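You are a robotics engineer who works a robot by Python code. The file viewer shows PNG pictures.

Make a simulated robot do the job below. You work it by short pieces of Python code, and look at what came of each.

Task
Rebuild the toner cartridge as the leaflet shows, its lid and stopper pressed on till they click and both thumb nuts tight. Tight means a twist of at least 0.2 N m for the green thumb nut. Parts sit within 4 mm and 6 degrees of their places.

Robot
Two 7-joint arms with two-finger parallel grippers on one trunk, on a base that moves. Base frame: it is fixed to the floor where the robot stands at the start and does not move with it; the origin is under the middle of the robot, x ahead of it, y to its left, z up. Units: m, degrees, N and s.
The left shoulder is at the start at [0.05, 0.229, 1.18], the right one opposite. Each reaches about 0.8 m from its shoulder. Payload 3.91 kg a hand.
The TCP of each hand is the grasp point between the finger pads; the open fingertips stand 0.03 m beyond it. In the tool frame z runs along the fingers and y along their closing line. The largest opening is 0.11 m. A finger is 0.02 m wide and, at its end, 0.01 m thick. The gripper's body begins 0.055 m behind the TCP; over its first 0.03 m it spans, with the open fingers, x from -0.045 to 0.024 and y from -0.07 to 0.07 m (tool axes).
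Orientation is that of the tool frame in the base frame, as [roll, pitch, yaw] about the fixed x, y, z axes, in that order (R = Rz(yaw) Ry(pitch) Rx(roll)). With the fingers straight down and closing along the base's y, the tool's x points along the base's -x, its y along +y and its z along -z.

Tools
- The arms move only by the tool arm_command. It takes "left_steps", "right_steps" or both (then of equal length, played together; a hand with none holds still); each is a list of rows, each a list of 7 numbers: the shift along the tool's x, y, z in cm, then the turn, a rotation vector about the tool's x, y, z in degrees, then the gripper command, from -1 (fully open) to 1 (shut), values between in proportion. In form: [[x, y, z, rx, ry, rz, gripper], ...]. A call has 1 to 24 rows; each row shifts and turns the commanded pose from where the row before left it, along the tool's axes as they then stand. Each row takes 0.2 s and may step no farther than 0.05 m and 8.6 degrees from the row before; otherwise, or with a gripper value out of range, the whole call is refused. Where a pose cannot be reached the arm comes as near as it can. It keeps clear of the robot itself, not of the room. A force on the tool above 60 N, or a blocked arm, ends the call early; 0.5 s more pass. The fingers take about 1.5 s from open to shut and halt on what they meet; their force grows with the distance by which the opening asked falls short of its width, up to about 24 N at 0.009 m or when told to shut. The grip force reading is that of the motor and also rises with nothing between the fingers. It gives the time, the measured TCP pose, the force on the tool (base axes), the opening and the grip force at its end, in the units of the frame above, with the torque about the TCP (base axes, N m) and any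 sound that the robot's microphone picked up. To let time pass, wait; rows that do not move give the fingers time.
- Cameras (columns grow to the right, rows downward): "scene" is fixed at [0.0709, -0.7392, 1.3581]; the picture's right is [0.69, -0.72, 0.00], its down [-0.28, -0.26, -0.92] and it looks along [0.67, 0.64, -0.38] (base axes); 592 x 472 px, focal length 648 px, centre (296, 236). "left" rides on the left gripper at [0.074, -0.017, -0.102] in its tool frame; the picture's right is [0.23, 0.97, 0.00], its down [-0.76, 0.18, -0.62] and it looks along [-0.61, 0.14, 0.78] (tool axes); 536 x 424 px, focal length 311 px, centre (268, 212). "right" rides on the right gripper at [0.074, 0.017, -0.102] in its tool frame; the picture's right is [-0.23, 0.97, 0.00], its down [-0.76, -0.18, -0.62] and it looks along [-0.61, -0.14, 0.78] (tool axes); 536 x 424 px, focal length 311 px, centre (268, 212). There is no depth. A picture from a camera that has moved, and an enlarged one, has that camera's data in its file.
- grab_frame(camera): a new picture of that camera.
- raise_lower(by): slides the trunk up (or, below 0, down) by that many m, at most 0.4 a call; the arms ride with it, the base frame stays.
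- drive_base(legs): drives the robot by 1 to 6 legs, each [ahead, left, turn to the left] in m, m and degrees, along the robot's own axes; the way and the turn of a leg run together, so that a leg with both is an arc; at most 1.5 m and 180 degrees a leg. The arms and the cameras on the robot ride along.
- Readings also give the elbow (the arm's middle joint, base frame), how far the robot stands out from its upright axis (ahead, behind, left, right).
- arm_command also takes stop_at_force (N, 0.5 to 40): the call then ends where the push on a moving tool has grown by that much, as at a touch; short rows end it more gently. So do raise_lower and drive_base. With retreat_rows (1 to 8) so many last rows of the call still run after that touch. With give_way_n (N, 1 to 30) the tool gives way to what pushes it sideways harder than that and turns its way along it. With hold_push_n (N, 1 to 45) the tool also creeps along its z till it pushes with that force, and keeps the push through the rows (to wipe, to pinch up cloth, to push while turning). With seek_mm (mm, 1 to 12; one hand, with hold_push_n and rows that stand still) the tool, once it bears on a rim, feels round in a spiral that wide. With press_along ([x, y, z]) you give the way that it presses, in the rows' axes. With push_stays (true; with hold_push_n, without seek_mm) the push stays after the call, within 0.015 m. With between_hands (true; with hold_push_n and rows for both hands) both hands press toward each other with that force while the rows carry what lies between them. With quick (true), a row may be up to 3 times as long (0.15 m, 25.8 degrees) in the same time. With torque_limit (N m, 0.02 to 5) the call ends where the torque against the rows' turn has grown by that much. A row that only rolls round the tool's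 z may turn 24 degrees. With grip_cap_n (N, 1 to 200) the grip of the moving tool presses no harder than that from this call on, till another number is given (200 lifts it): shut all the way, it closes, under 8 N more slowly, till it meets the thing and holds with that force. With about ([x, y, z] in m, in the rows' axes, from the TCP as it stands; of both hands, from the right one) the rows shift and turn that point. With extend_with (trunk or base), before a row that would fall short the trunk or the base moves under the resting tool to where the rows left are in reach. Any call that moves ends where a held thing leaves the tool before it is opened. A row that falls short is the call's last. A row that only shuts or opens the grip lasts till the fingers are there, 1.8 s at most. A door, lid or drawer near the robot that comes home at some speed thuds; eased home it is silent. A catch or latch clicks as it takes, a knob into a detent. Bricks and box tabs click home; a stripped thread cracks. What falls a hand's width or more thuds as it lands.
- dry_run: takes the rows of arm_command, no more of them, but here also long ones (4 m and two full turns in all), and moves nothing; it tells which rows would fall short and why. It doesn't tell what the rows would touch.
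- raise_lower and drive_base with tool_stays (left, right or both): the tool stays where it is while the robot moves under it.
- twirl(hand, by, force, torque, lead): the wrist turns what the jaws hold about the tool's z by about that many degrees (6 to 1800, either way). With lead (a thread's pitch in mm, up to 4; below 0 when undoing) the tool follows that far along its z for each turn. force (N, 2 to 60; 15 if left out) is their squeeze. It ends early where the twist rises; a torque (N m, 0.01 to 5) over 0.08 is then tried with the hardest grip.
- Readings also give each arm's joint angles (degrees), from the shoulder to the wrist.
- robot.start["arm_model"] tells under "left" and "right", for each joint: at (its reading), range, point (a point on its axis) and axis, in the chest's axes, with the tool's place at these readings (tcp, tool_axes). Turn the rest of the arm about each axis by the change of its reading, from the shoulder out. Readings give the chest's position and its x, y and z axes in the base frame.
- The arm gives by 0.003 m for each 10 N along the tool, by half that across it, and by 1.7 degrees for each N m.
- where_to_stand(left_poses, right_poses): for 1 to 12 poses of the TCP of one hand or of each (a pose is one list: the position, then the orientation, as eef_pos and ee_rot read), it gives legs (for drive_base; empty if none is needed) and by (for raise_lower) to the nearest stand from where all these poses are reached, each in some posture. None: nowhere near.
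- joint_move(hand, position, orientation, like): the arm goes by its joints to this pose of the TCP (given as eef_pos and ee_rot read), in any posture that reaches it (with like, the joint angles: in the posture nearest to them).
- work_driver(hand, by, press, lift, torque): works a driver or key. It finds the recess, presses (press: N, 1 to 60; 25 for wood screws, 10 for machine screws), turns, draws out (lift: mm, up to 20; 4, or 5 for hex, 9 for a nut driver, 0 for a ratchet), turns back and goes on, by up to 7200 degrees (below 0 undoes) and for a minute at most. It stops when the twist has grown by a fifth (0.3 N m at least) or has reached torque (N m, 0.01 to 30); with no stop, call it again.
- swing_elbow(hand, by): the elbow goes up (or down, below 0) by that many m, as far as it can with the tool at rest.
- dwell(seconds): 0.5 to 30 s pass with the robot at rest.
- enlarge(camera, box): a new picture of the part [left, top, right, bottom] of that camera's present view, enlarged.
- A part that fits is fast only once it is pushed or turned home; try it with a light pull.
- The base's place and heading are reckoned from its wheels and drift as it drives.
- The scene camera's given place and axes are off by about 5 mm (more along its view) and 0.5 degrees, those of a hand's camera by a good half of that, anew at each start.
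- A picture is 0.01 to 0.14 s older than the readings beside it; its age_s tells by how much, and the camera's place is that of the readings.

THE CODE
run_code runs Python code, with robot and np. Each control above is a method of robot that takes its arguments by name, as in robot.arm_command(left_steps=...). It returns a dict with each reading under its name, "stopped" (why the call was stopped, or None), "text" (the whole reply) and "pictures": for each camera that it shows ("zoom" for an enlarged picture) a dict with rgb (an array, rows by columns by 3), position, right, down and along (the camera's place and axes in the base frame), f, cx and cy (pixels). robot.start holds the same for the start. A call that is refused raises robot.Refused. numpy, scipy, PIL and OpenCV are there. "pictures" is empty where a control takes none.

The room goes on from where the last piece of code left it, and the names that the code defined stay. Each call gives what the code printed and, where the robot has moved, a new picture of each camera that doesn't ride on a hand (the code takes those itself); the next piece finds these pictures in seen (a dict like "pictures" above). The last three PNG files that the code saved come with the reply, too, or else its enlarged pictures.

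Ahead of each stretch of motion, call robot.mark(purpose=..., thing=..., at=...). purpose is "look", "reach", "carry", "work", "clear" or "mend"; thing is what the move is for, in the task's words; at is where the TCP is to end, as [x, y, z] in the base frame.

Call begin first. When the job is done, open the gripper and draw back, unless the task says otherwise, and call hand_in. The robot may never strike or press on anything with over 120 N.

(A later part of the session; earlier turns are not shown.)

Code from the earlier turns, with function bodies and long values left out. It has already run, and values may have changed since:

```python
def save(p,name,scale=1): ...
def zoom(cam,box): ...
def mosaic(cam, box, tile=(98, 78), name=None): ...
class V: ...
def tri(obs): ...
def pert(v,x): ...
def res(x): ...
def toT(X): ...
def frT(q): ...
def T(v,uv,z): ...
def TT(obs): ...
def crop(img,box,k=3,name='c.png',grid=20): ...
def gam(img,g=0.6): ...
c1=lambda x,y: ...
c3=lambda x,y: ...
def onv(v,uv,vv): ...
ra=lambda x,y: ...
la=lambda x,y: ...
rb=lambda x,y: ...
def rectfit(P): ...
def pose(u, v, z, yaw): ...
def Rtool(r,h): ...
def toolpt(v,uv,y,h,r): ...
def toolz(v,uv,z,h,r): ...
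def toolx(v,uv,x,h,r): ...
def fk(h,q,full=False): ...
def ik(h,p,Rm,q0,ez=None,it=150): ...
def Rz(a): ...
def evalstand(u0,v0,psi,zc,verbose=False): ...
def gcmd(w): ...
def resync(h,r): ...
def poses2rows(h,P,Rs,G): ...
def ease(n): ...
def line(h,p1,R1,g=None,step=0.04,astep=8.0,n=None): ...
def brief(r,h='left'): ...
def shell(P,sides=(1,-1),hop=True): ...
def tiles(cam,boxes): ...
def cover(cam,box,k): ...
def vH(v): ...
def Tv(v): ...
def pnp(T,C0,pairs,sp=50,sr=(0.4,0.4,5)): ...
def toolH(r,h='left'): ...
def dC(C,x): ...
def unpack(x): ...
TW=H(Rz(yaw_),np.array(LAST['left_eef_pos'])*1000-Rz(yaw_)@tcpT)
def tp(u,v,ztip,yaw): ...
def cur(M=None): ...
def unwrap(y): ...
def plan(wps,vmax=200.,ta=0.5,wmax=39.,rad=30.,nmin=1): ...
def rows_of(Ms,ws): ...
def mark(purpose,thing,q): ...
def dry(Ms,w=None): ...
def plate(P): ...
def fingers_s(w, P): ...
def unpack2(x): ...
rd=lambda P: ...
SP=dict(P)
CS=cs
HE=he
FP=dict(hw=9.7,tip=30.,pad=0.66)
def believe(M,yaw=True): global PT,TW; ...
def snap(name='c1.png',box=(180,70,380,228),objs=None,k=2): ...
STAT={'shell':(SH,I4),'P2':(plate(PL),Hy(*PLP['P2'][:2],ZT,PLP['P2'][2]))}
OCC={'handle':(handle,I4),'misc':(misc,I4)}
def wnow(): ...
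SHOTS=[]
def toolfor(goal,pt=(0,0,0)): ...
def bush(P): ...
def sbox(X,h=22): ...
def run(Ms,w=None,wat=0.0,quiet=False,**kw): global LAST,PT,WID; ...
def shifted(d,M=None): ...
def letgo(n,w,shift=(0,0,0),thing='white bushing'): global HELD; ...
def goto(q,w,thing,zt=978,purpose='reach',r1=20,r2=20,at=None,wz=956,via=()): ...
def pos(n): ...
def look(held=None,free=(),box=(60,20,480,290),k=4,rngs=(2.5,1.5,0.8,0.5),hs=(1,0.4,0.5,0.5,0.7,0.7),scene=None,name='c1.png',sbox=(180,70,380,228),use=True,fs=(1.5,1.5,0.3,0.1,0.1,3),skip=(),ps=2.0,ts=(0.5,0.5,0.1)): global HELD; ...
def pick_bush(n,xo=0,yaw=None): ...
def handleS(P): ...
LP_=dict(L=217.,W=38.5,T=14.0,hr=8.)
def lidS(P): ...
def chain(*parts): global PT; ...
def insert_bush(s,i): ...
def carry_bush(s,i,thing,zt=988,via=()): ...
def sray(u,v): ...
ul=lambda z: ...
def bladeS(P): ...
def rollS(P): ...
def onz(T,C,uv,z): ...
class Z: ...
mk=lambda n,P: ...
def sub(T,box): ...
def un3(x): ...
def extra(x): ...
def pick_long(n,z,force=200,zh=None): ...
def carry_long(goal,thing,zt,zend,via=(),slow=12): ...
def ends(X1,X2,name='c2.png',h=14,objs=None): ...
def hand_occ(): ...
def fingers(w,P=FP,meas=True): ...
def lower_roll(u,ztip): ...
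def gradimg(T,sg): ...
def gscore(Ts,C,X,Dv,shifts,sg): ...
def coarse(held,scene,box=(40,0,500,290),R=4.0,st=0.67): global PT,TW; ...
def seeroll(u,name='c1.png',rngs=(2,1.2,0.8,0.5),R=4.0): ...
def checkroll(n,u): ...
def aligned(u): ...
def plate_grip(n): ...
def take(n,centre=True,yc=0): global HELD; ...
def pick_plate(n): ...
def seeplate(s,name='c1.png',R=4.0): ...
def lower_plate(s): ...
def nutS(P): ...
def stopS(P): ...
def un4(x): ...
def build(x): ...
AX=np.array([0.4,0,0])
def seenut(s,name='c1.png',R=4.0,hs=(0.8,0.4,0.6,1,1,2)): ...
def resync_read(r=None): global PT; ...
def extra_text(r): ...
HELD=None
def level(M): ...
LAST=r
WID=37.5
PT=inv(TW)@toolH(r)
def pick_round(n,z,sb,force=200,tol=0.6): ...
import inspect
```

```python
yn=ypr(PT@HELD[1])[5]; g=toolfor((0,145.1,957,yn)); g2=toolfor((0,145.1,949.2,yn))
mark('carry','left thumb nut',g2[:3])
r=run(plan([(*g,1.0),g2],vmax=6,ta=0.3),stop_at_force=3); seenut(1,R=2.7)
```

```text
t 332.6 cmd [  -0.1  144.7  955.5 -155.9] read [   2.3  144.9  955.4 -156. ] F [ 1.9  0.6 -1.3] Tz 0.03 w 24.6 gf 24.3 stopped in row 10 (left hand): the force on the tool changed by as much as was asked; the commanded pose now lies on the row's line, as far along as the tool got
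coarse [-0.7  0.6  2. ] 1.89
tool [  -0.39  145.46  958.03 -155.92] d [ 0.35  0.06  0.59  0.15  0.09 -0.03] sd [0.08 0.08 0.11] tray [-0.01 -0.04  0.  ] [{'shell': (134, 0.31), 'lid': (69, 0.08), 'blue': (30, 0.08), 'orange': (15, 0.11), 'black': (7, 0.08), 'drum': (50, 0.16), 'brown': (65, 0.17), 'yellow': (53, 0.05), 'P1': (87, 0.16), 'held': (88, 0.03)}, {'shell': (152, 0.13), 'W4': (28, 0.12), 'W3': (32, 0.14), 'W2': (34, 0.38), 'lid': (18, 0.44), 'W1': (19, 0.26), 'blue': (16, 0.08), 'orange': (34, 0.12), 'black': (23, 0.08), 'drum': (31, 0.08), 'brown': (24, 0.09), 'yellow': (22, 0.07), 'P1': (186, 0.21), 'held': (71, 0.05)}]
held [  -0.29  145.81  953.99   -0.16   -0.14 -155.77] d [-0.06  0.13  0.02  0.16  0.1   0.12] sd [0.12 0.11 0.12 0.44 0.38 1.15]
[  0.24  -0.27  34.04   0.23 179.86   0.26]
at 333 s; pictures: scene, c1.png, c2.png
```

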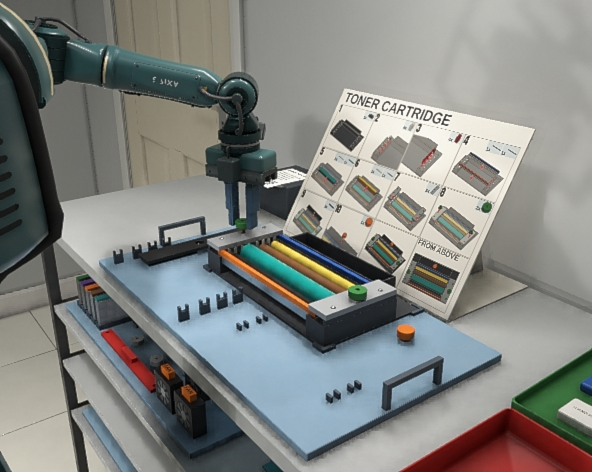

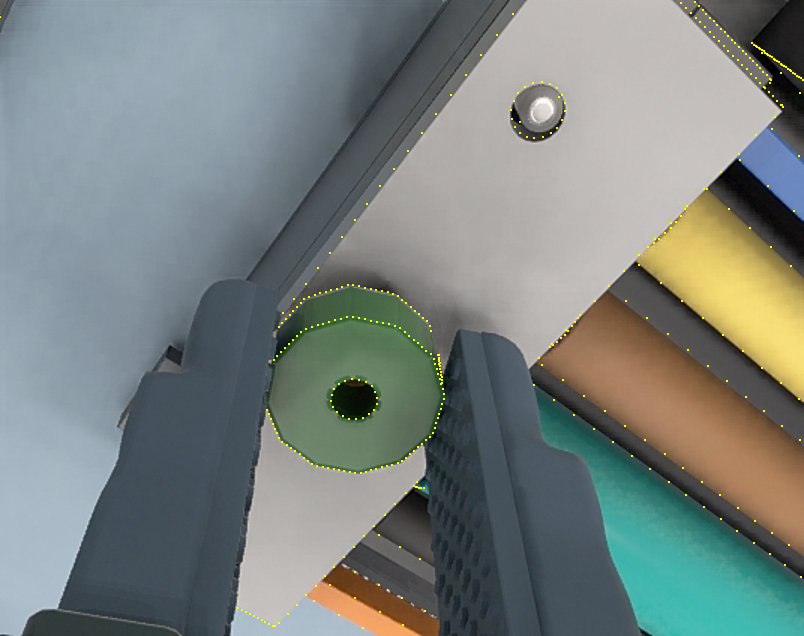

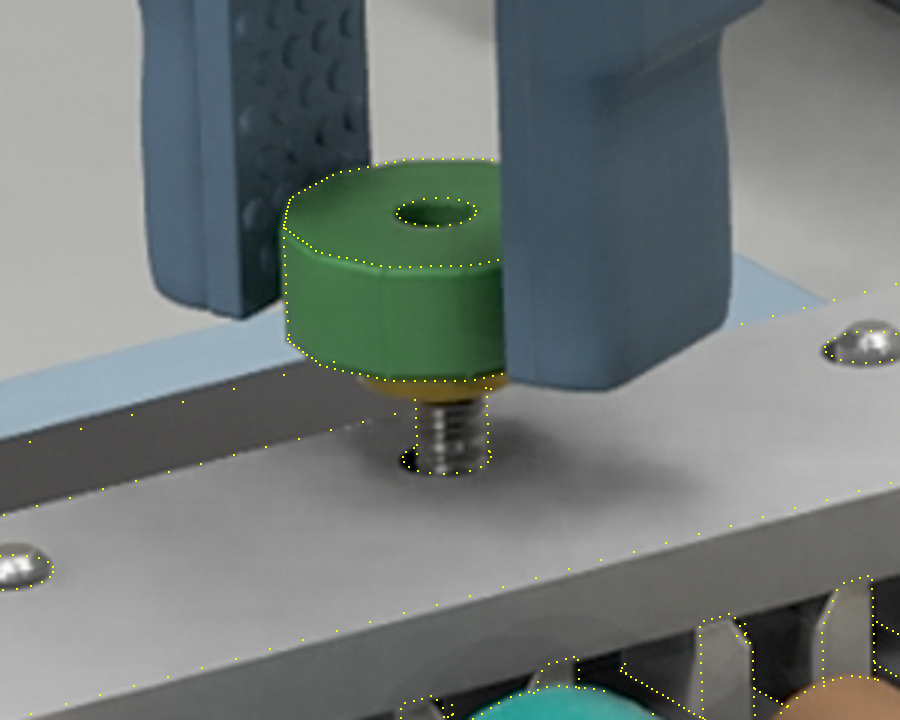

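```python
yn=ypr(PT@HELD[1])[5]; g=toolfor((0.1,145.0,953.6,yn)); g2=toolfor((0.1,145.0,949.2,yn))
r=run(plan([(*g,0.4),g2],vmax=5,ta=0.3),stop_at_force=4); seenut(1,R=2.7)
```

```text
t 334.7 cmd [  -0.   144.7  955.8 -155.9] read [   1.5  145.8  955.8 -156.1] F [ 1.2 -0.6  0.7] Tz -0.04 w 24.6 gf 24.0 stopped in row 7 (left hand): the force on the tool changed by as much as was asked; the commanded pose now lies on the row's line, as far along as the tool got
coarse [-0.   0.6 -1.4] 1.86
tool [   0.23  145.18  954.03 -156.  ] d [ 0.26 -0.12 -0.43  0.11  0.21 -0.08] sd [0.08 0.08 0.11] tray [ 0.04  0.04 -0.01] [{'shell': (121, 0.25), 'lid': (68, 0.08), 'blue': (42, 0.11), 'orange': (15, 0.08), 'black': (5, 0.19), 'drum': (48, 0.12), 'brown': (65, 0.19), 'yellow': (50, 0.06), 'P1': (85, 0.15), 'held': (88, 0.03)}, {'shell': (152, 0.11), 'W4': (29, 0.13), 'W3': (33, 0.16), 'W2': (34, 0.24), 'lid': (19, 0.49), 'W1': (17, 0.31), 'blue': (16, 0.05), 'orange': (34, 0.14), 'black': (23, 0.04), 'drum': (31, 0.13), 'brown': (23, 0.03), 'yellow': (22, 0.12), 'P1': (185, 0.22), 'held': (71, 0.06)}]
held [   0.28  145.57  949.96   -0.3    -0.42 -155.93] d [-0.05  0.05 -0.03  0.05 -0.13 -0.09] sd [0.12 0.11 0.12 0.47 0.4  1.18]
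[  0.2   -0.33  34.07   0.09 179.58   0.47]
at 335 s; pictures: scene, c1.png, c2.png
```

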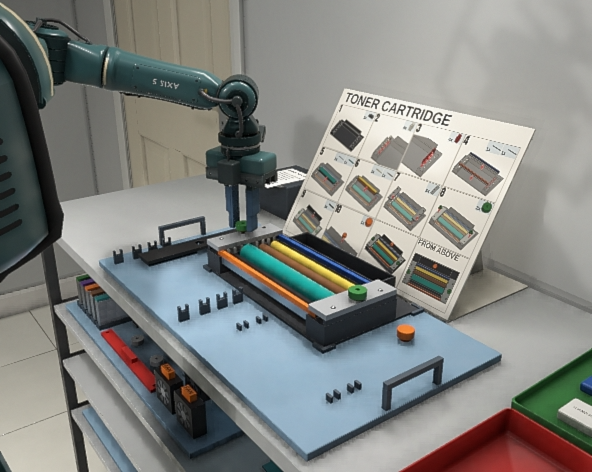

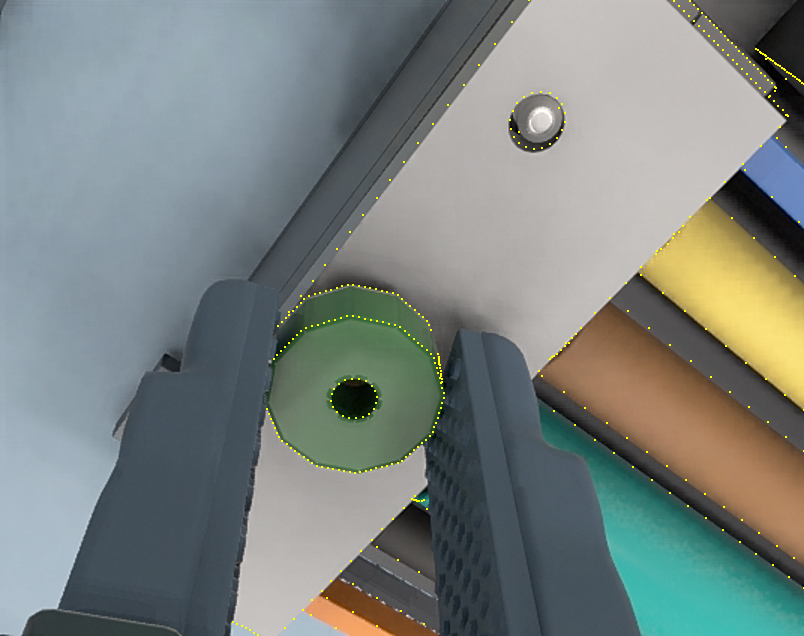

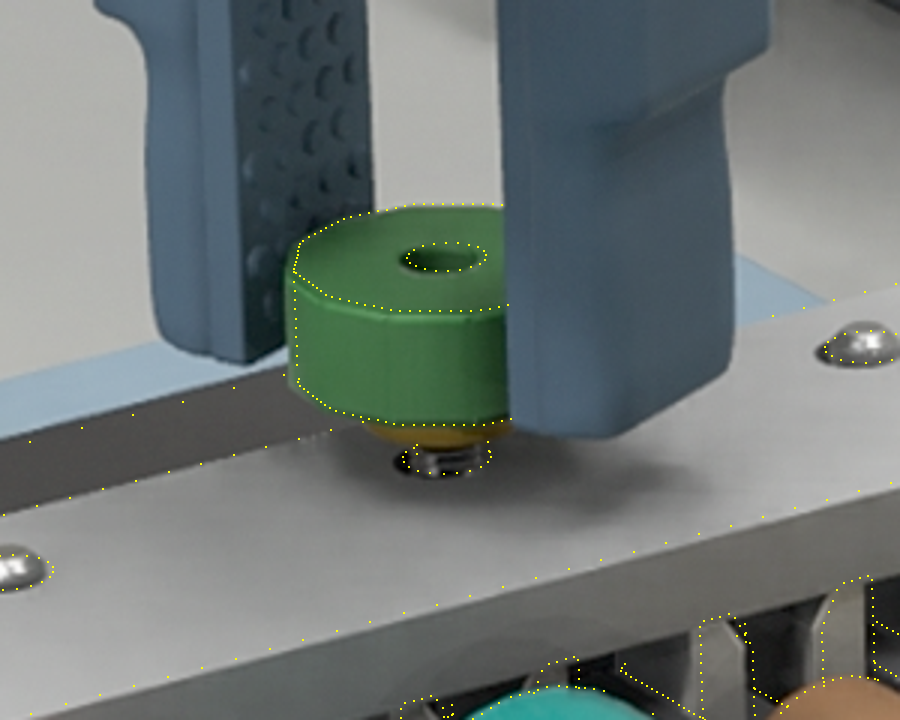

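```python
c=cur(); mark('work','left thumb nut',(c[0],c[1],c[2]-4))
A=[8,16,22,23,23,23,23,23,22,18,9]; print(sum(A))
r=robot.arm_command(left_steps=[[0,0,0,0,0,a,1.0] for a in A],hold_push_n=3,torque_limit=0.2); LAST=r
print(*extra_text(r),sep='\n')
if not r['stopped']: PT=PT@Hx([0,0,0.5,0,0,sum(A)])
else: resync_read()
print(cur(), cur(inv(TW)@toolH(r)))
seenut(1,R=3.3)
```

```text
210
left_eef_pos: [0.7348, 0.0539, 0.9823]
left_ee_rot: [-180.0, 0.0, 165.4]
left_ft_force: [1.9, -0.9, 1.9]
left_ft_torque: [0.05, 0.04, 0.03]
left_grip_width: 0.0246
left_gripper_force: 23.7
left_joint angles: [38.3, 88.1, -51.4, 98.5, -93.5, 77.2, -151.5]
left joints allow a turn about the tool's z of: [20.0, -320.0]
[  0.2318 145.1769 953.5345  -5.995 ] [  1.3633 146.7472 952.334   -6.4555]
coarse [0.  0.7 0. ] 1.94
tool [  0.63 145.73 953.46  -6.38] d [ 0.35 -0.16 -0.13 -0.29  0.06 -0.39] sd [0.08 0.07 0.12] tray [ 0.01  0.09 -0.  ] [{'shell': (55, 0.1), 'lid': (84, 0.03), 'blue': (36, 0.08), 'orange': (3, 0.09), 'black': (42, 0.08), 'drum': (62, 0.13), 'brown': (39, 0.11), 'yellow': (30, 0.01), 'P1': (90, 0.18), 'held': (88, 0.04)}, {'shell': (152, 0.12), 'W4': (29, 0.15), 'W3': (33, 0.18), 'W2': (34, 0.23), 'lid': (23, 0.45), 'W1': (19, 0.35), 'blue': (16, 0.05), 'orange': (34, 0.13), 'black': (23, 0.04), 'drum': (31, 0.11), 'brown': (24, 0.03), 'yellow': (22, 0.1), 'P1': (182, 0.27), 'held': (36, 0.04)}]
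held [  0.18 145.4  949.46  -0.4    0.03  -6.09] d [-0.18  0.12  0.08  0.19  0.42  0.24] sd [0.14 0.12 0.16 0.49 0.48 1.23]
[   0.41   -0.39   34.     -0.47 -179.97   -0.63]
at 337 s; pictures: scene, c1.png, c2.png
```

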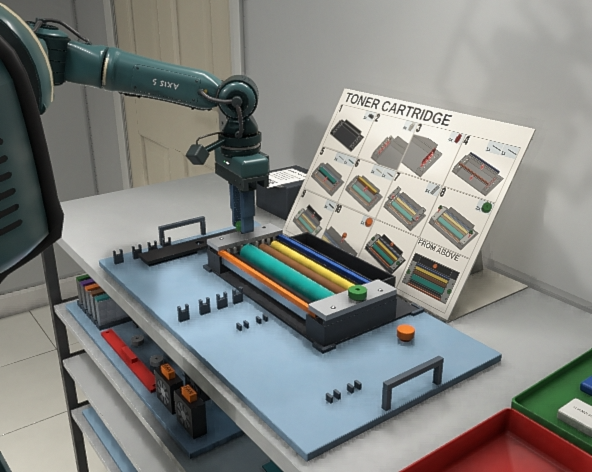

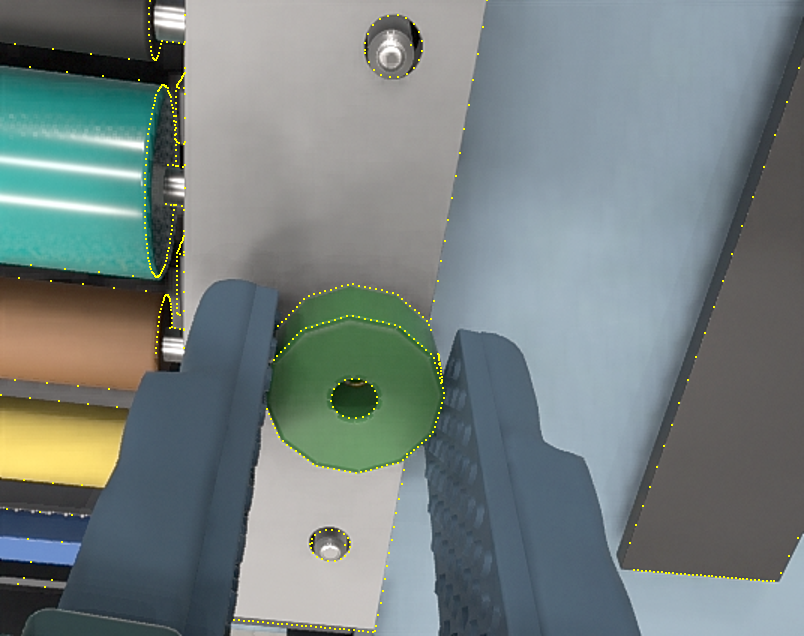

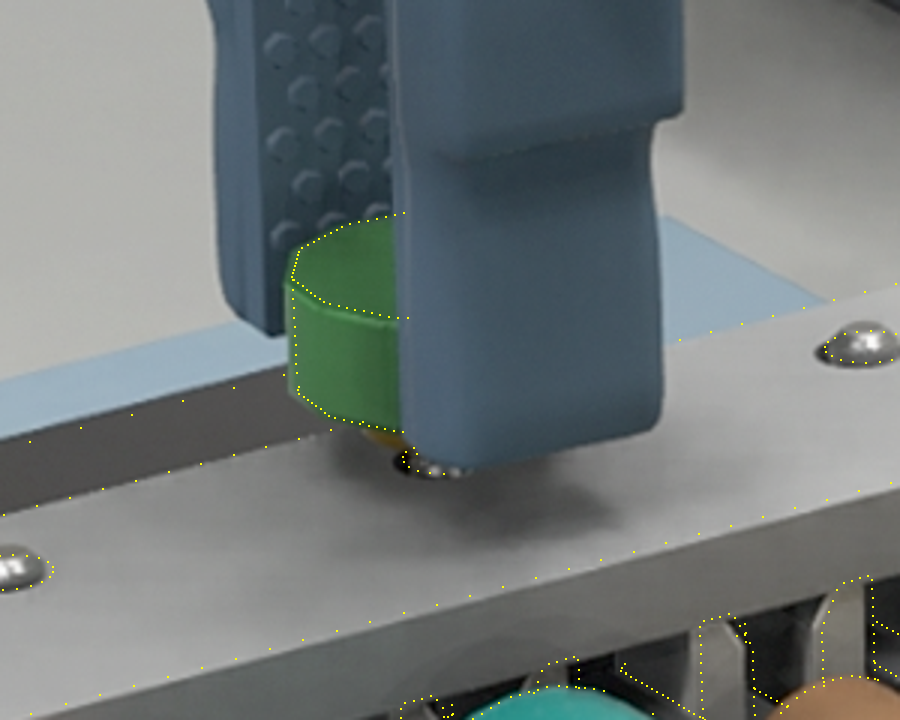

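```python
r=robot.twirl(hand='left',by=1800,force=15,torque=0.3,lead=1.0); LAST=r
print(r['t'],r['stopped']); print(*extra_text(r),sep='\n')
print(cur(inv(TW)@toolH(r)))
T_=Tile(zoom('scene',sbox((0,145,955)))); draw(sub(T_,(146,116,446,356)),CS,list(STAT.values()),'c2.png',k=3,occ=[])
```

```text
402.0 None
left_eef_pos: [0.7357, 0.0528, 0.9791]
left_ee_rot: [-179.6, 0.0, 164.8]
left_ft_force: [0.1, 0.1, 0.2]
left_mean force: [0.21, 0.01, -0.26]
left_ft_torque: [-0.02, -0.01, -0.01]
left_grip_width: 0.0389
left_gripper_force: 0.1
left_joint angles: [20.0, 87.3, -32.7, 98.3, -94.1, 77.5, -152.4]
fingers rolled: 1080.0
strokes: 7
[  2.8145 146.3275 949.055   -7.4444]
at 402 s; pictures: scene, c2.png
```

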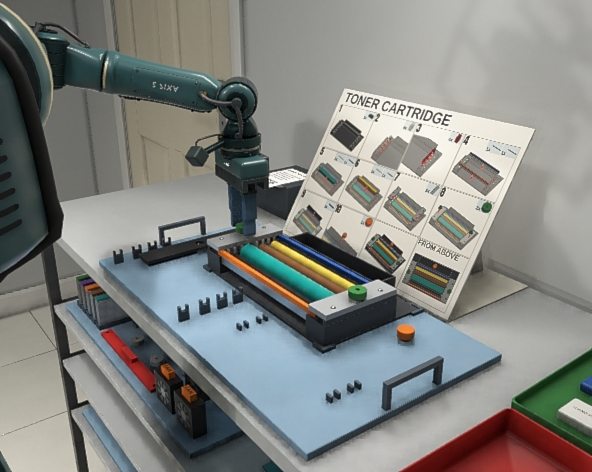

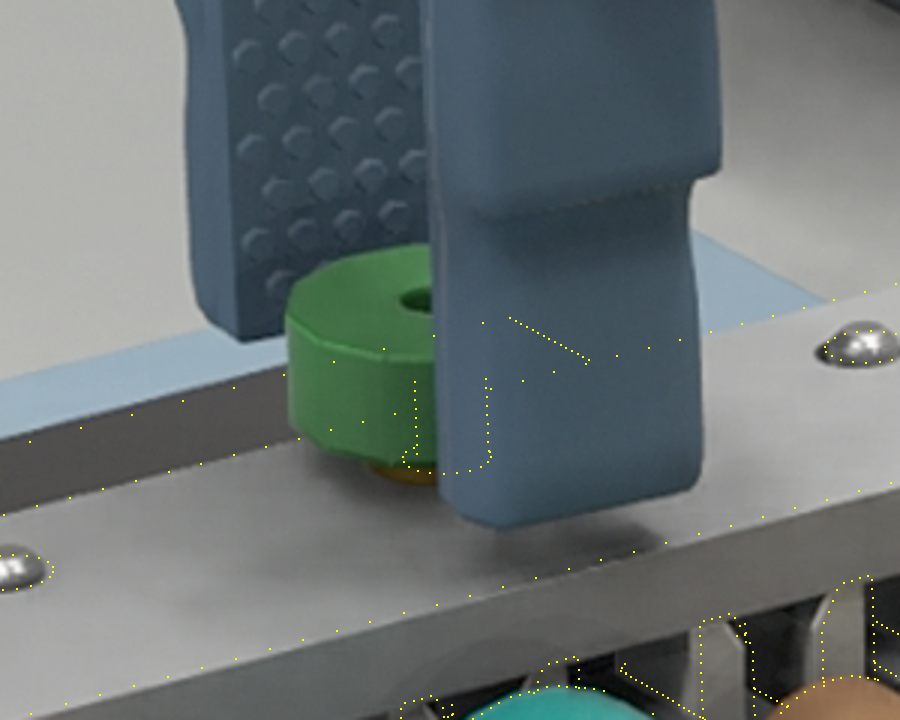

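```python
r=robot.twirl(hand='left',by=1000,force=15,torque=0.3,lead=1.0); LAST=r
print(r['t'],r['stopped']); print(*extra_text(r),sep='\n')
print(cur(inv(TW)@toolH(r)))
T_=Tile(zoom('scene',sbox((0,145,955)))); draw(sub(T_,(146,116,446,356)),CS,list(STAT.values()),'c2.png',k=3,occ=[])
```

```text
439.6 the twist at the wrist rose to the torque asked for
left_eef_pos: [0.7354, 0.0535, 0.9782]
left_ee_rot: [180.0, -0.3, -44.4]
left_ft_force: [-0.4, 0.0, 0.7]
left_mean force: [-0.03, -0.01, -0.18]
left_ft_torque: [-0.02, 0.02, 0.02]
left_grip_width: 0.0394
left_gripper_force: 0.1
left_joint angles: [18.0, 87.2, -30.8, 98.5, -94.6, 77.5, -1.5]
fingers rolled: 183.0
strokes: 5
stopped: the twist at the wrist rose to the torque asked for
[  2.4228 146.9806 948.155  143.3556]
at 440 s; pictures: scene, c2.png
```

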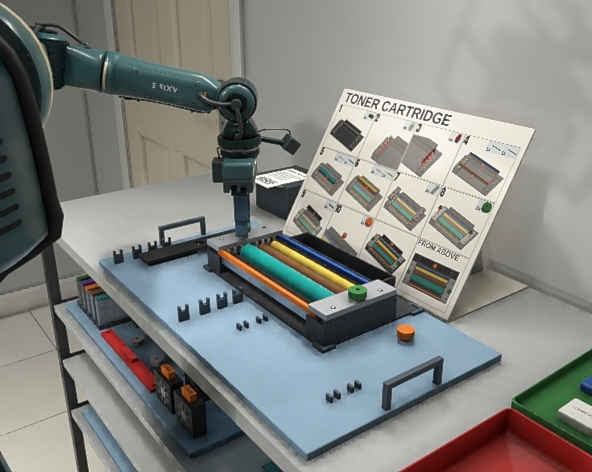

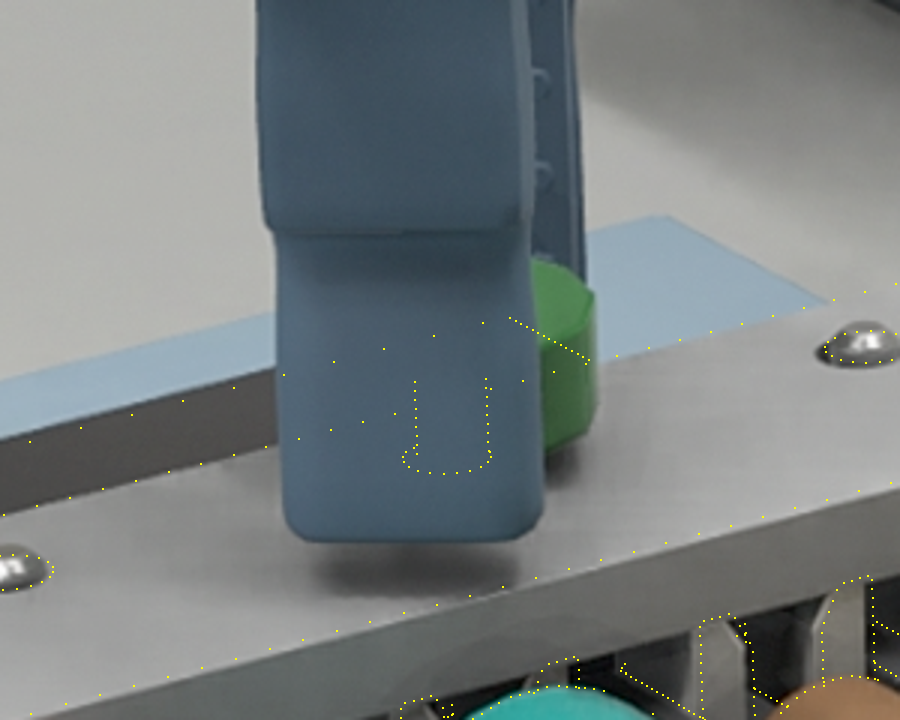

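```python
WID=39.4; NS_=HELD[0]; HELD=None; PT=inv(TW)@toolH(r)
PT[:3,3]+=[-2,-1.5,1.2]
print(ypr(STAT['n1'][1]))
STAT['n2']=(NS_,Hy(0,145.1,945.9,143.4))
coarse(None,None,R=3.3)
look(free=['n2','P1'],scene=sbox((0,145,955),h=24),rngs=(2,1.2,0.8,0.5),box=(40,0,500,290),sbox=(150,40,410,246),fs=(.6,.6,1,1,1,8),ts=(.3,.3,.05))
T_=Tile(zoom('scene',sbox((0,145,955)))); draw(sub(T_,(146,116,446,356)),CS,list(STAT.values()),'c2.png',k=3,occ=[(fingers(wnow(),FP,False),PT)])
print(level(PT))
```

```text
[   0.51 -144.69  945.72   -0.      0.11  -22.73]
coarse [-1.3  0.7 -0.6] 1.93
tool [ -0.61 145.39 950.18 143.74] d [ 0.26 -0.81  1.45  0.2  -0.01  0.38] sd [0.1  0.11 0.13] tray [ 0.19  0.09 -0.01] [{'shell': (70, 0.06), 'lid': (35, 0.02), 'po3': (16, 0.01), 'orange': (34, 0.22), 'black': (42, 0.24), 'drum': (68, 0.17), 'brown': (46, 0.17), 'yellow': (32, 0.07), 'P1': (115, 0.07), 'n2': (99, 0.06)}, {'shell': (150, 0.09), 'W4': (24, 0.13), 'W3': (23, 0.12), 'W2': (25, 0.31), 'lid': (40, 0.67), 'W1': (9, 0.25), 'blue': (16, 0.05), 'orange': (31, 0.19), 'black': (23, 0.07), 'drum': (31, 0.07), 'brown': (24, 0.08), 'yellow': (22, 0.03), 'P1': (162, 0.05), 'n2': (29, 0.07)}]
P1 [ -0.62 145.12 937.13  -0.7   -0.11 179.73]
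n2 [  0.17 145.15 946.1   -0.17  -0.01 139.94]
[ 0.24 -0.18]
at 440 s; pictures: c1.png, c2.png
```

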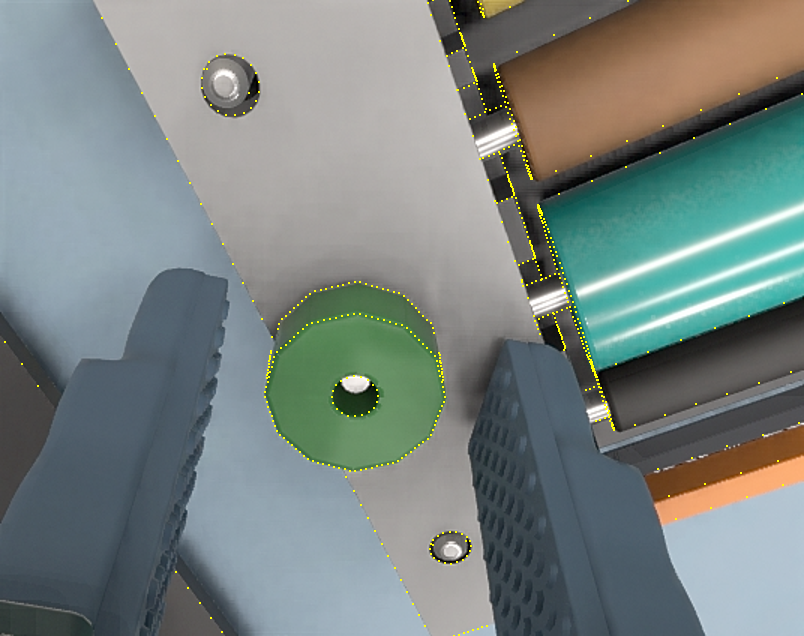

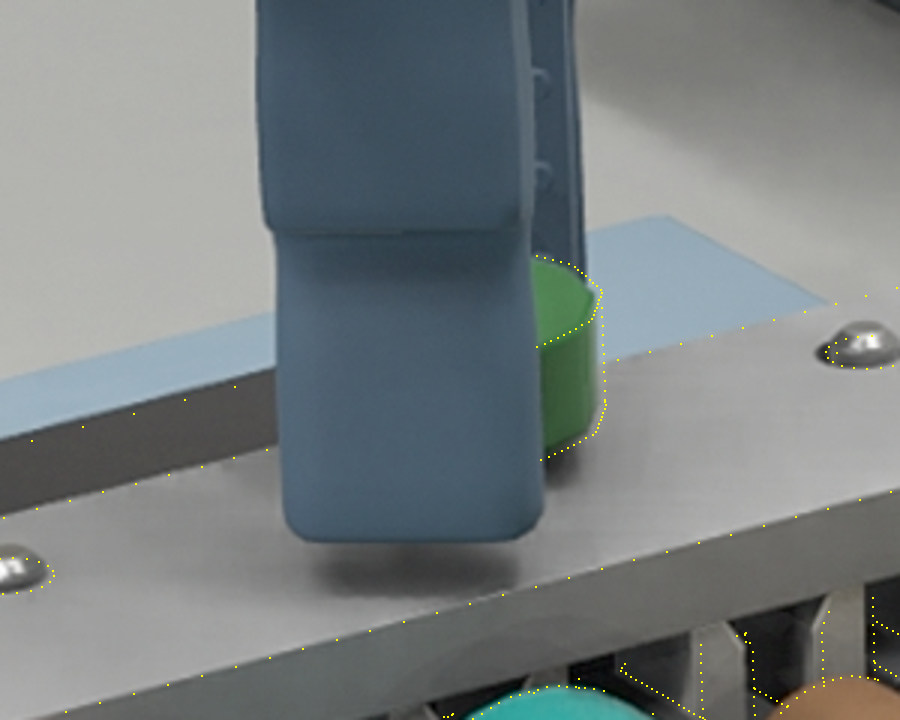

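```python
print(ypr(STAT['P2'][1]) if 'P2' in STAT else list(STAT))
print(LP_); print(ypr(STAT['lid'][1]))
from PIL import Image
z1=zoom('scene',[130,215,230,295]); Image.fromarray(z1['rgb']).save('c1.png')
z2=zoom('scene',[285,195,400,287]); Image.fromarray(z2['rgb']).save('c2.png')
z3=zoom('scene',[370,225,485,317]); Image.fromarray(z3['rgb']).save('c3.png')
```

```text
[   0.3 -144.9  937.     0.     0.     0.1]
{'L': 217.0, 'W': 38.5, 'T': 14.0, 'hr': 8.0}
[-36.04 234.77 893.2    0.02   0.08   0.73]
at 440 s; pictures: c1.png, c2.png, c3.png
```

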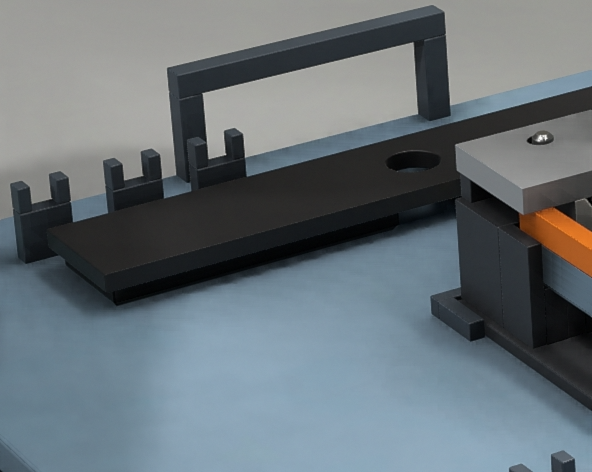

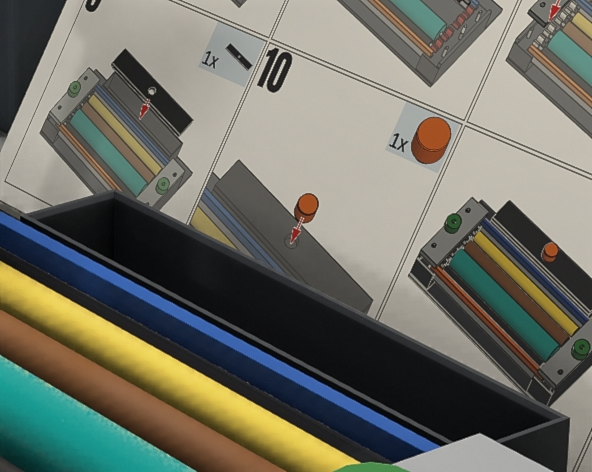

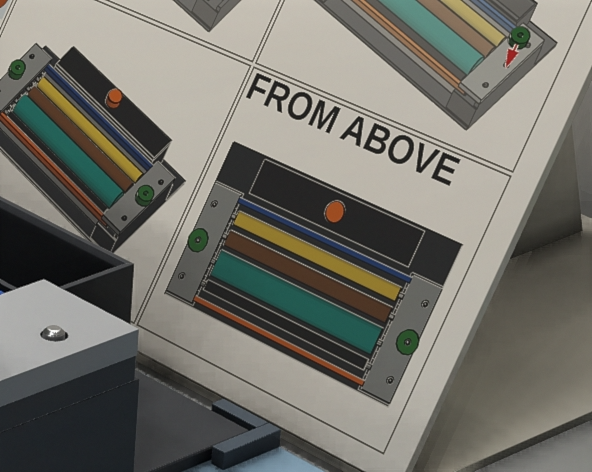

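```python
p=robot.grab_frame(camera='left')['pictures']['left']
draw(Tile(p),PT@HE,list(STAT.values()),'c1.png',k=2,occ=[(fingers(wnow(),FP,False),PT)])
T_=Tile(zoom('scene',[130,225,220,297])); draw(T_,CS,[STAT['lid']],'c2.png',k=2,occ=[])
print(len(SHOTS))
import vis
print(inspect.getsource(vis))
```

```text
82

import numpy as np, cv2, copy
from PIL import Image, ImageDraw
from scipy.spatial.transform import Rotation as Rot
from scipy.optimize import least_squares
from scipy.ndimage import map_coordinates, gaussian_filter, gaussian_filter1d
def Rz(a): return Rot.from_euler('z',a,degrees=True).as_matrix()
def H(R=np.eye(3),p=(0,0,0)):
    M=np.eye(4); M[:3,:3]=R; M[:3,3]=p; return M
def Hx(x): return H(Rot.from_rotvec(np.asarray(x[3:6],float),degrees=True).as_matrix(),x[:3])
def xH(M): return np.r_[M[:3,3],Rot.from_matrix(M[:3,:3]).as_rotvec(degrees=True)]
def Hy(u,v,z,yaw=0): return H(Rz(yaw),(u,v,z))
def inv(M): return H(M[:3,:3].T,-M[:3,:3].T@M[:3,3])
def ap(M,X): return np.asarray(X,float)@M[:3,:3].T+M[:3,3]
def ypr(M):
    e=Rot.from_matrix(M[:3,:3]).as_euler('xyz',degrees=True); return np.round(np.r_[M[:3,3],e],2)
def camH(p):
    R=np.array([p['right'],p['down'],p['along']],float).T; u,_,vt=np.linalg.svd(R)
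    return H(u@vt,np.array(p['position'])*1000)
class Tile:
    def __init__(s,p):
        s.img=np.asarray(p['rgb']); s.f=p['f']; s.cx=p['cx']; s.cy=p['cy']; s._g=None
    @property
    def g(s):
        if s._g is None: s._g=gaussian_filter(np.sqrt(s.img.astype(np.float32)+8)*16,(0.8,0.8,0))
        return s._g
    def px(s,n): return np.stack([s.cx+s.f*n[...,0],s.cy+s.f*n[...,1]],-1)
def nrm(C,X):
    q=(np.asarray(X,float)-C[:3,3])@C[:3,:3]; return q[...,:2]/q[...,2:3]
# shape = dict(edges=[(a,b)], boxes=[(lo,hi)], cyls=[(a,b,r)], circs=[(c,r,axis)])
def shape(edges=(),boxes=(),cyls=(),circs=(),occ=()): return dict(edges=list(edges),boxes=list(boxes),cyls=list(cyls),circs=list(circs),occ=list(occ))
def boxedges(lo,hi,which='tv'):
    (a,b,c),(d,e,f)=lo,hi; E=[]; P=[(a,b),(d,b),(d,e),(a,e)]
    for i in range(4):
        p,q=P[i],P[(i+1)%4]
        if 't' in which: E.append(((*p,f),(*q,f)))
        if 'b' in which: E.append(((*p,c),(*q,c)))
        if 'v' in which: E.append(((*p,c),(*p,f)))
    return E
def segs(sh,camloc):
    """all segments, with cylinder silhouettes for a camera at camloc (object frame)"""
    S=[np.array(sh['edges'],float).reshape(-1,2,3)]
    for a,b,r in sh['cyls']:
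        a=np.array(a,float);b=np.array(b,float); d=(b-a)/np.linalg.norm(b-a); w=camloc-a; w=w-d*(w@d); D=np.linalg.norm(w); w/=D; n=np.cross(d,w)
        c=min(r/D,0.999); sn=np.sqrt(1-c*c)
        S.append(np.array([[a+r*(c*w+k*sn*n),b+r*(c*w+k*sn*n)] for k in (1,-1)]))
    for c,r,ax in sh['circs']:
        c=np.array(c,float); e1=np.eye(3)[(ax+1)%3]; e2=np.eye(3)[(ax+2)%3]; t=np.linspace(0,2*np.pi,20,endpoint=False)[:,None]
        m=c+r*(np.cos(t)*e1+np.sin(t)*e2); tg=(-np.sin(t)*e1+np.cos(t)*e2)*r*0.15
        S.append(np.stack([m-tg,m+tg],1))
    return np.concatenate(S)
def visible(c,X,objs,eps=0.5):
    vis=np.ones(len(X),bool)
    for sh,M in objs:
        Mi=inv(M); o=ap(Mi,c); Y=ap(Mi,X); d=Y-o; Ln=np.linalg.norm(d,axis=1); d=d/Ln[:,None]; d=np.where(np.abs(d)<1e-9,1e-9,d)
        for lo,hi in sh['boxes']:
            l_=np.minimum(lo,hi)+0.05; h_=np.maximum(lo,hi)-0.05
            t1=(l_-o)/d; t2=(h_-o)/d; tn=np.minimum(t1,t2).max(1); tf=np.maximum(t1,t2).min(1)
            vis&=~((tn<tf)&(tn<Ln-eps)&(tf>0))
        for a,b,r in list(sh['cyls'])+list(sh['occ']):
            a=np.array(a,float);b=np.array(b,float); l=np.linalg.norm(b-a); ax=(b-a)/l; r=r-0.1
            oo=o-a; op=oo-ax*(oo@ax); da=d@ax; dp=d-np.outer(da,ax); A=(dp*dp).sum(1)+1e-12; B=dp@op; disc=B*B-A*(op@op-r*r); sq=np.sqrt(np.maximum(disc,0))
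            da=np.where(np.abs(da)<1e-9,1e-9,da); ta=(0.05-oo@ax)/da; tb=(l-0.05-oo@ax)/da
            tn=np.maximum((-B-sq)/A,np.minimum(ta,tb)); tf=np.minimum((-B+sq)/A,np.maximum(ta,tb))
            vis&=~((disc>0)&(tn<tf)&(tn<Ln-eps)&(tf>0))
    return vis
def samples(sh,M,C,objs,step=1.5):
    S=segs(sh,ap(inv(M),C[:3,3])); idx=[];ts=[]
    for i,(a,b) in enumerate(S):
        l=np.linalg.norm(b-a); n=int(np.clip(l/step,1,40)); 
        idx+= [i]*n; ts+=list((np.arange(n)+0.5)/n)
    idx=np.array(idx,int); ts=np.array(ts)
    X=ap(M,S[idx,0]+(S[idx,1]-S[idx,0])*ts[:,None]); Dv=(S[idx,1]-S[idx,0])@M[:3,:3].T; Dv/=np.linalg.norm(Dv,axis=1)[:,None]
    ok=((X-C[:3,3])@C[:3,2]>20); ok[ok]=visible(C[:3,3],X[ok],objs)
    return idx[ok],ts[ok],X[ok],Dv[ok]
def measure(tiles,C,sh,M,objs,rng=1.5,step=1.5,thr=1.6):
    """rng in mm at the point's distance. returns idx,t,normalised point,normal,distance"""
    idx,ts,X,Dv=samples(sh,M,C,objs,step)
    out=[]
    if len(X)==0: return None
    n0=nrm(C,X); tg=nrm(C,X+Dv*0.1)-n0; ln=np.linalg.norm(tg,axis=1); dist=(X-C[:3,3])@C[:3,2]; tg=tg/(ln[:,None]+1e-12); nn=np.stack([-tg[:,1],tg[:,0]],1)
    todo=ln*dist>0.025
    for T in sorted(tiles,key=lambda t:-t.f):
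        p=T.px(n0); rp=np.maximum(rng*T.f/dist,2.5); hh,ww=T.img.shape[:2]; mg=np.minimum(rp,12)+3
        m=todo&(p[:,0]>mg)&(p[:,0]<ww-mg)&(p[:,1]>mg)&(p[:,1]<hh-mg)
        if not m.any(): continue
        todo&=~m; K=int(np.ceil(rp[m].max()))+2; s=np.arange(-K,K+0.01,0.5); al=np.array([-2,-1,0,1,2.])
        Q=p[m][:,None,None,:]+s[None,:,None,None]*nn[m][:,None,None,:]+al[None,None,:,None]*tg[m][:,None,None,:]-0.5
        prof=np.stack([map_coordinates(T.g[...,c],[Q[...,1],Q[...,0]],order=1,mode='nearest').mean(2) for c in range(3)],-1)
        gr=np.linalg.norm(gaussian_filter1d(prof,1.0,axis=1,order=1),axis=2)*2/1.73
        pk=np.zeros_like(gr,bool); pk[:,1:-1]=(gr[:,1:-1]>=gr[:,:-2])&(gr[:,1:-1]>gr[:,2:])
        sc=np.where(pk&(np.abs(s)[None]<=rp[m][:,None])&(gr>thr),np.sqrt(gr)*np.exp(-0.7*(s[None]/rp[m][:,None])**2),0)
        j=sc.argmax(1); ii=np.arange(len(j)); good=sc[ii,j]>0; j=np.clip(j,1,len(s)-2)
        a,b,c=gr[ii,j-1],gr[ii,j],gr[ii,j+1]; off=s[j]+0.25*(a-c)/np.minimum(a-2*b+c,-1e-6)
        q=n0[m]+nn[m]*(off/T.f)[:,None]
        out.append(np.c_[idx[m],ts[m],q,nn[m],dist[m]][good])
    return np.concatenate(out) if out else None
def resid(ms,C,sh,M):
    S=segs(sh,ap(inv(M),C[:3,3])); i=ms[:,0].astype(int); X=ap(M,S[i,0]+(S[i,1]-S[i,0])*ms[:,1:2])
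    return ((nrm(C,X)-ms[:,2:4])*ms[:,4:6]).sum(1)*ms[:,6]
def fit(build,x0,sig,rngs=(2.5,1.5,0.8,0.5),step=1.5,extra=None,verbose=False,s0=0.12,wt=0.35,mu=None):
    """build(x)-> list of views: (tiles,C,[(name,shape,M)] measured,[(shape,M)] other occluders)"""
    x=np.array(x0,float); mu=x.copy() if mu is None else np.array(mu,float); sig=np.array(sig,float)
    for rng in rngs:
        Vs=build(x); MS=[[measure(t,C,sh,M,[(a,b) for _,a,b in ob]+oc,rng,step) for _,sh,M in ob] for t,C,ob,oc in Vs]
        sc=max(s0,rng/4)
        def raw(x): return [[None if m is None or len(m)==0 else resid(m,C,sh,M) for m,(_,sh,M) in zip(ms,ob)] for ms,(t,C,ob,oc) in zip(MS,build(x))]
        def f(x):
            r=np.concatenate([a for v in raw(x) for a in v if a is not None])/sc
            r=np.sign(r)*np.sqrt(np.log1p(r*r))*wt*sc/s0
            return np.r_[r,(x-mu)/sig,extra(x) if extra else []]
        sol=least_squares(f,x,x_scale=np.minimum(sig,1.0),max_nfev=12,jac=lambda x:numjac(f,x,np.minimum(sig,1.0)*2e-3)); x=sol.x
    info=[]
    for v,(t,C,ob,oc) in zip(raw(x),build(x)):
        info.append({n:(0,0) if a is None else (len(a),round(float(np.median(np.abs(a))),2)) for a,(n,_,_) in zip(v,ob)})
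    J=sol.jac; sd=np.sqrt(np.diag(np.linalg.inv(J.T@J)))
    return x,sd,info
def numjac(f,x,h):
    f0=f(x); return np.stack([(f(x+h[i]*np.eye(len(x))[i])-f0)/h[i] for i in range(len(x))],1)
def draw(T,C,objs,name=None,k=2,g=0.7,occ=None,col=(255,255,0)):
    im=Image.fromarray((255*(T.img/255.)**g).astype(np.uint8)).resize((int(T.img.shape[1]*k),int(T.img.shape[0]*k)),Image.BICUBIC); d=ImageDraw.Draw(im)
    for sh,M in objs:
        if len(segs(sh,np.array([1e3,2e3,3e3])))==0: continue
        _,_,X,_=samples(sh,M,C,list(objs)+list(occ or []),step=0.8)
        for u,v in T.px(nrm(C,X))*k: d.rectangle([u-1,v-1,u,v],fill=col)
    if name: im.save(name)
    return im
at 440 s; pictures: c1.png, c2.png
```

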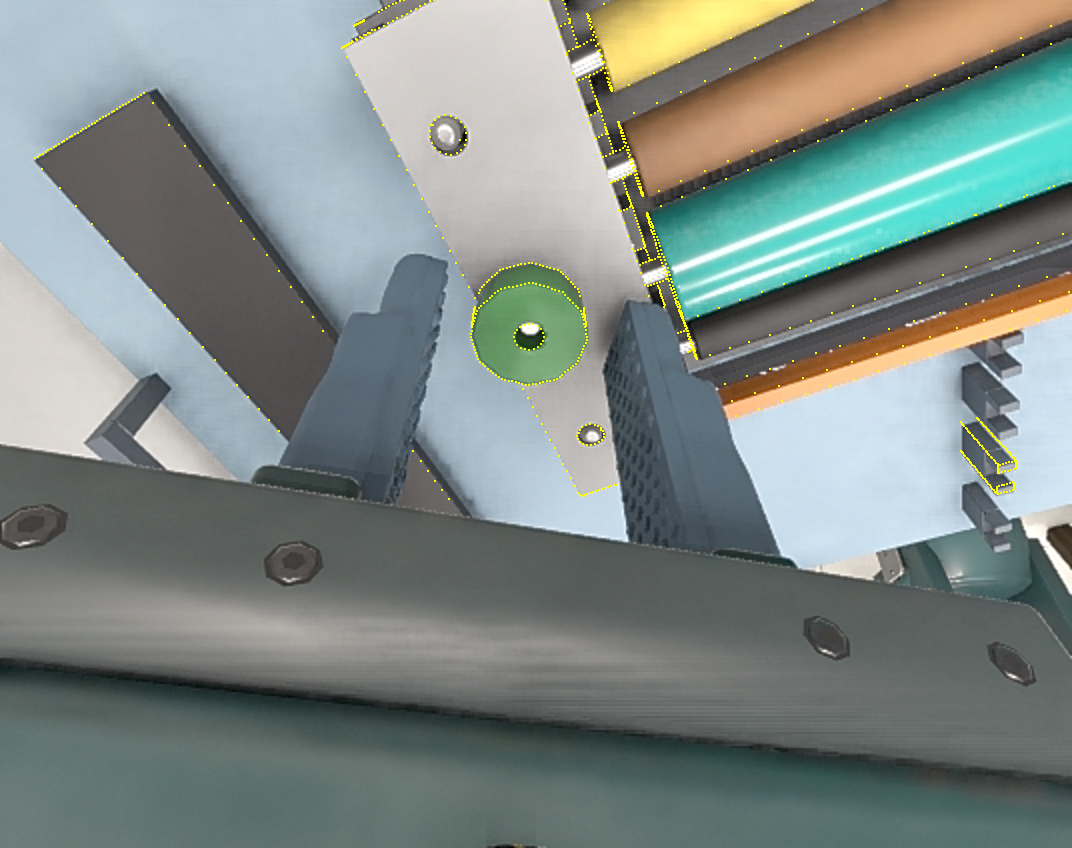

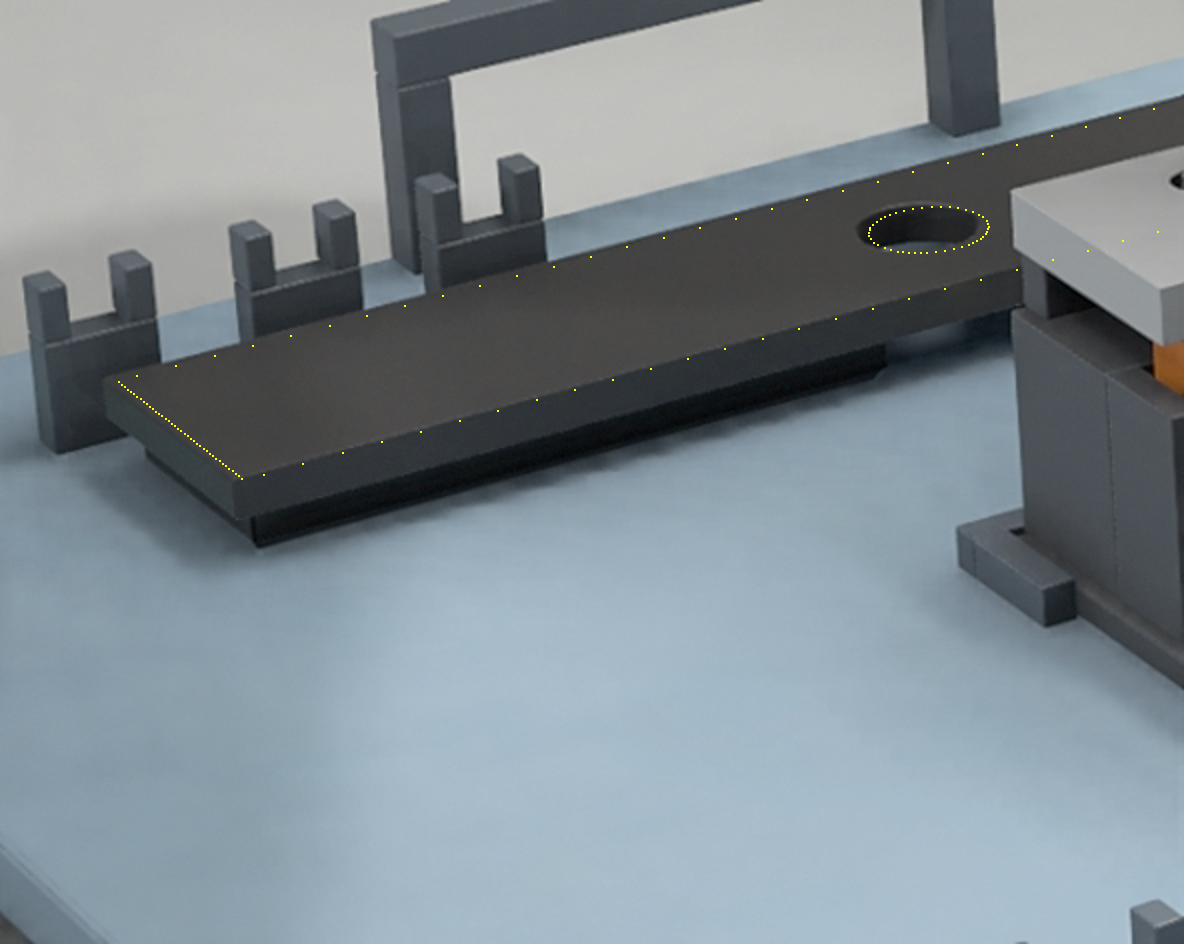

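```python
def lid2(L,W,t,hr):
    # origin at centre of the TOP face
    return shape(boxedges((-L/2,-W/2,-t),(L/2,W/2,0),'tbv'),[((-L/2,-W/2,-t),(L/2,W/2,0))],circs=[((0,0,0),hr,2)])
St_=cover('scene',[130,222,250,275],6); Th_=cover('left',(0,20,260,270),4)
oth=[v for k,v in STAT.items() if k!='lid']+list(OCC.values()); fg=fingers(wnow()-0.6,FP,False)
cand=[]
for i,(Ts,C,ob,fg_,Tm) in enumerate(SHOTS):
    o=[x for x in ob if x[0]=='lid']
    if not o: continue
    m=measure(Ts,C,o[0][1],o[0][2],[(a,b) for _,a,b in ob]+[(fg_,Tm)],1.5,1.5)
    if m is not None and len(m)>30: cand.append((i,len(m),np.round(cur(Tm),0)))
print(cand)
use_=[c[0] for c in cand][-12::2]
def build(x):
    sh=lid2(*x[:4]); M=Hy(*x[4:8]); V=[(St_,CS,[('lid',sh,M)],oth+[(fg,PT)]),(Th_,PT@HE,[('lid',sh,M)],oth+[(fg,PT)])]
    for i in use_:
        Ts,C,ob,fg_,Tm=SHOTS[i]; V.append((Ts,C,[('lid',sh,M)],[(a,b) for n,a,b in ob if n!='lid']+[(fg_,Tm)]))
    return V
x,sd,info=fit(build,[219,38.2,6,8.3,-37,235,907.3,0.7],[3,1,1.5,1,2,2,1,1],rngs=(2.5,1.5,0.8,0.5))
print(x.round(2),sd.round(2),info); XL=x
draw(Tile(zoom('scene',[130,225,220,297])),CS,[(lid2(*x[:4]),Hy(*x[4:8]))],'c2.png',k=2,occ=oth)
draw(Tile(zoom('left',[0,20,240,210])),PT@HE,[(lid2(*x[:4]),Hy(*x[4:8]))],'c1.png',k=2,occ=oth+[(fg,PT)])
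print(SP)
```

```text
[(10, 71, array([-98., 278., 937.,  88.])), (11, 71, array([-98., 278., 937.,  88.])), (12, 77, array([-96., 277., 923.,  88.])), (13, 73, array([-98., 278., 913.,  87.])), (14, 73, array([-98., 278., 913.,  87.])), (15, 93, array([-16., 126., 954.,   0.])), (16, 75, array([-16., 126., 931.,  -1.])), (17, 88, array([-50., 270., 936.,  57.])), (18, 86, array([-49., 270., 923.,  58.])), (19, 85, array([-49., 270., 913.,  58.])), (20, 84, array([-50., 270., 913.,  58.])), (23, 35, array([ 94., 250., 941.,  19.])), (26, 66, array([ 34., 278., 940.,  87.])), (54, 59, array([-17., 190., 926.,   0.])), (59, 76, array([  1., 137., 963.,  -0.])), (60, 73, array([ -0., 138., 941.,  -1.])), (76, 71, array([   3.,  142.,  963., -156.])), (77, 71, array([   3.,  142.,  963., -156.])), (78, 73, array([  -0.,  145.,  958., -156.])), (79, 71, array([   0.,  145.,  954., -156.])), (80, 90, array([  1., 146., 953.,  -6.])), (81, 49, array([ -1., 145., 950., 144.]))]
[217.43  40.35   5.71   8.21 -36.69 235.46 907.32   0.8 ] [0.09 0.06 0.12 0.06 0.04 0.03 0.06 0.03] [{'lid': (149, 0.14)}, {'lid': (68, 0.34)}, {'lid': (100, 0.13)}, {'lid': (64, 0.13)}, {'lid': (75, 0.1)}, {'lid': (90, 0.1)}, {'lid': (94, 0.15)}, {'lid': (85, 0.05)}]
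{'a': np.float64(64.03855539085221), 'vi': np.float64(115.47446334422797), 'vw': np.float64(118.85414420063118), 'vm': np.float64(131.63795601532567), 'vo': np.float64(155.87645575223104), 'zt': 930.0, 'zf': np.float64(899.5487944647144), 'zw': np.float64(920.2300783606543), 'zs': np.float64(915.9864086189598), 'vr': np.float64(150.44966900563048), 'ar': np.float64(61.973325042359235), 'zr': np.float64(938.0229982022873), 'p1': np.float64(-38.4277583088877), 'p2': np.float64(-12.734299550807165), 'p3': np.float64(15.88951076651537), 'p4': np.float64(38.6039876780214), 'pw': np.float64(17.73567503622593), 's1': np.float64(-56.193315638516395), 's2': np.float64(56.42749074259654), 'sw': np.float64(6.899889094204253), 'vp': np.float64(145.1209901386949), 'up': np.float64(41.43709950258771), 'rp': np.float64(2.9469170794810737), 'zp': np.float64(947.7045350866274), 'zq': np.float64(955.0012159193274), 'h0': np.float64(67.26779468327803), 'h1': np.float64(105.30804597236767), 'hv': np.float64(109.42538337610812), 'hz': np.float64(934.006096924484), 'hw': np.float64(1.8536685509454784)}
at 440 s; pictures: c2.png, c1.png
```

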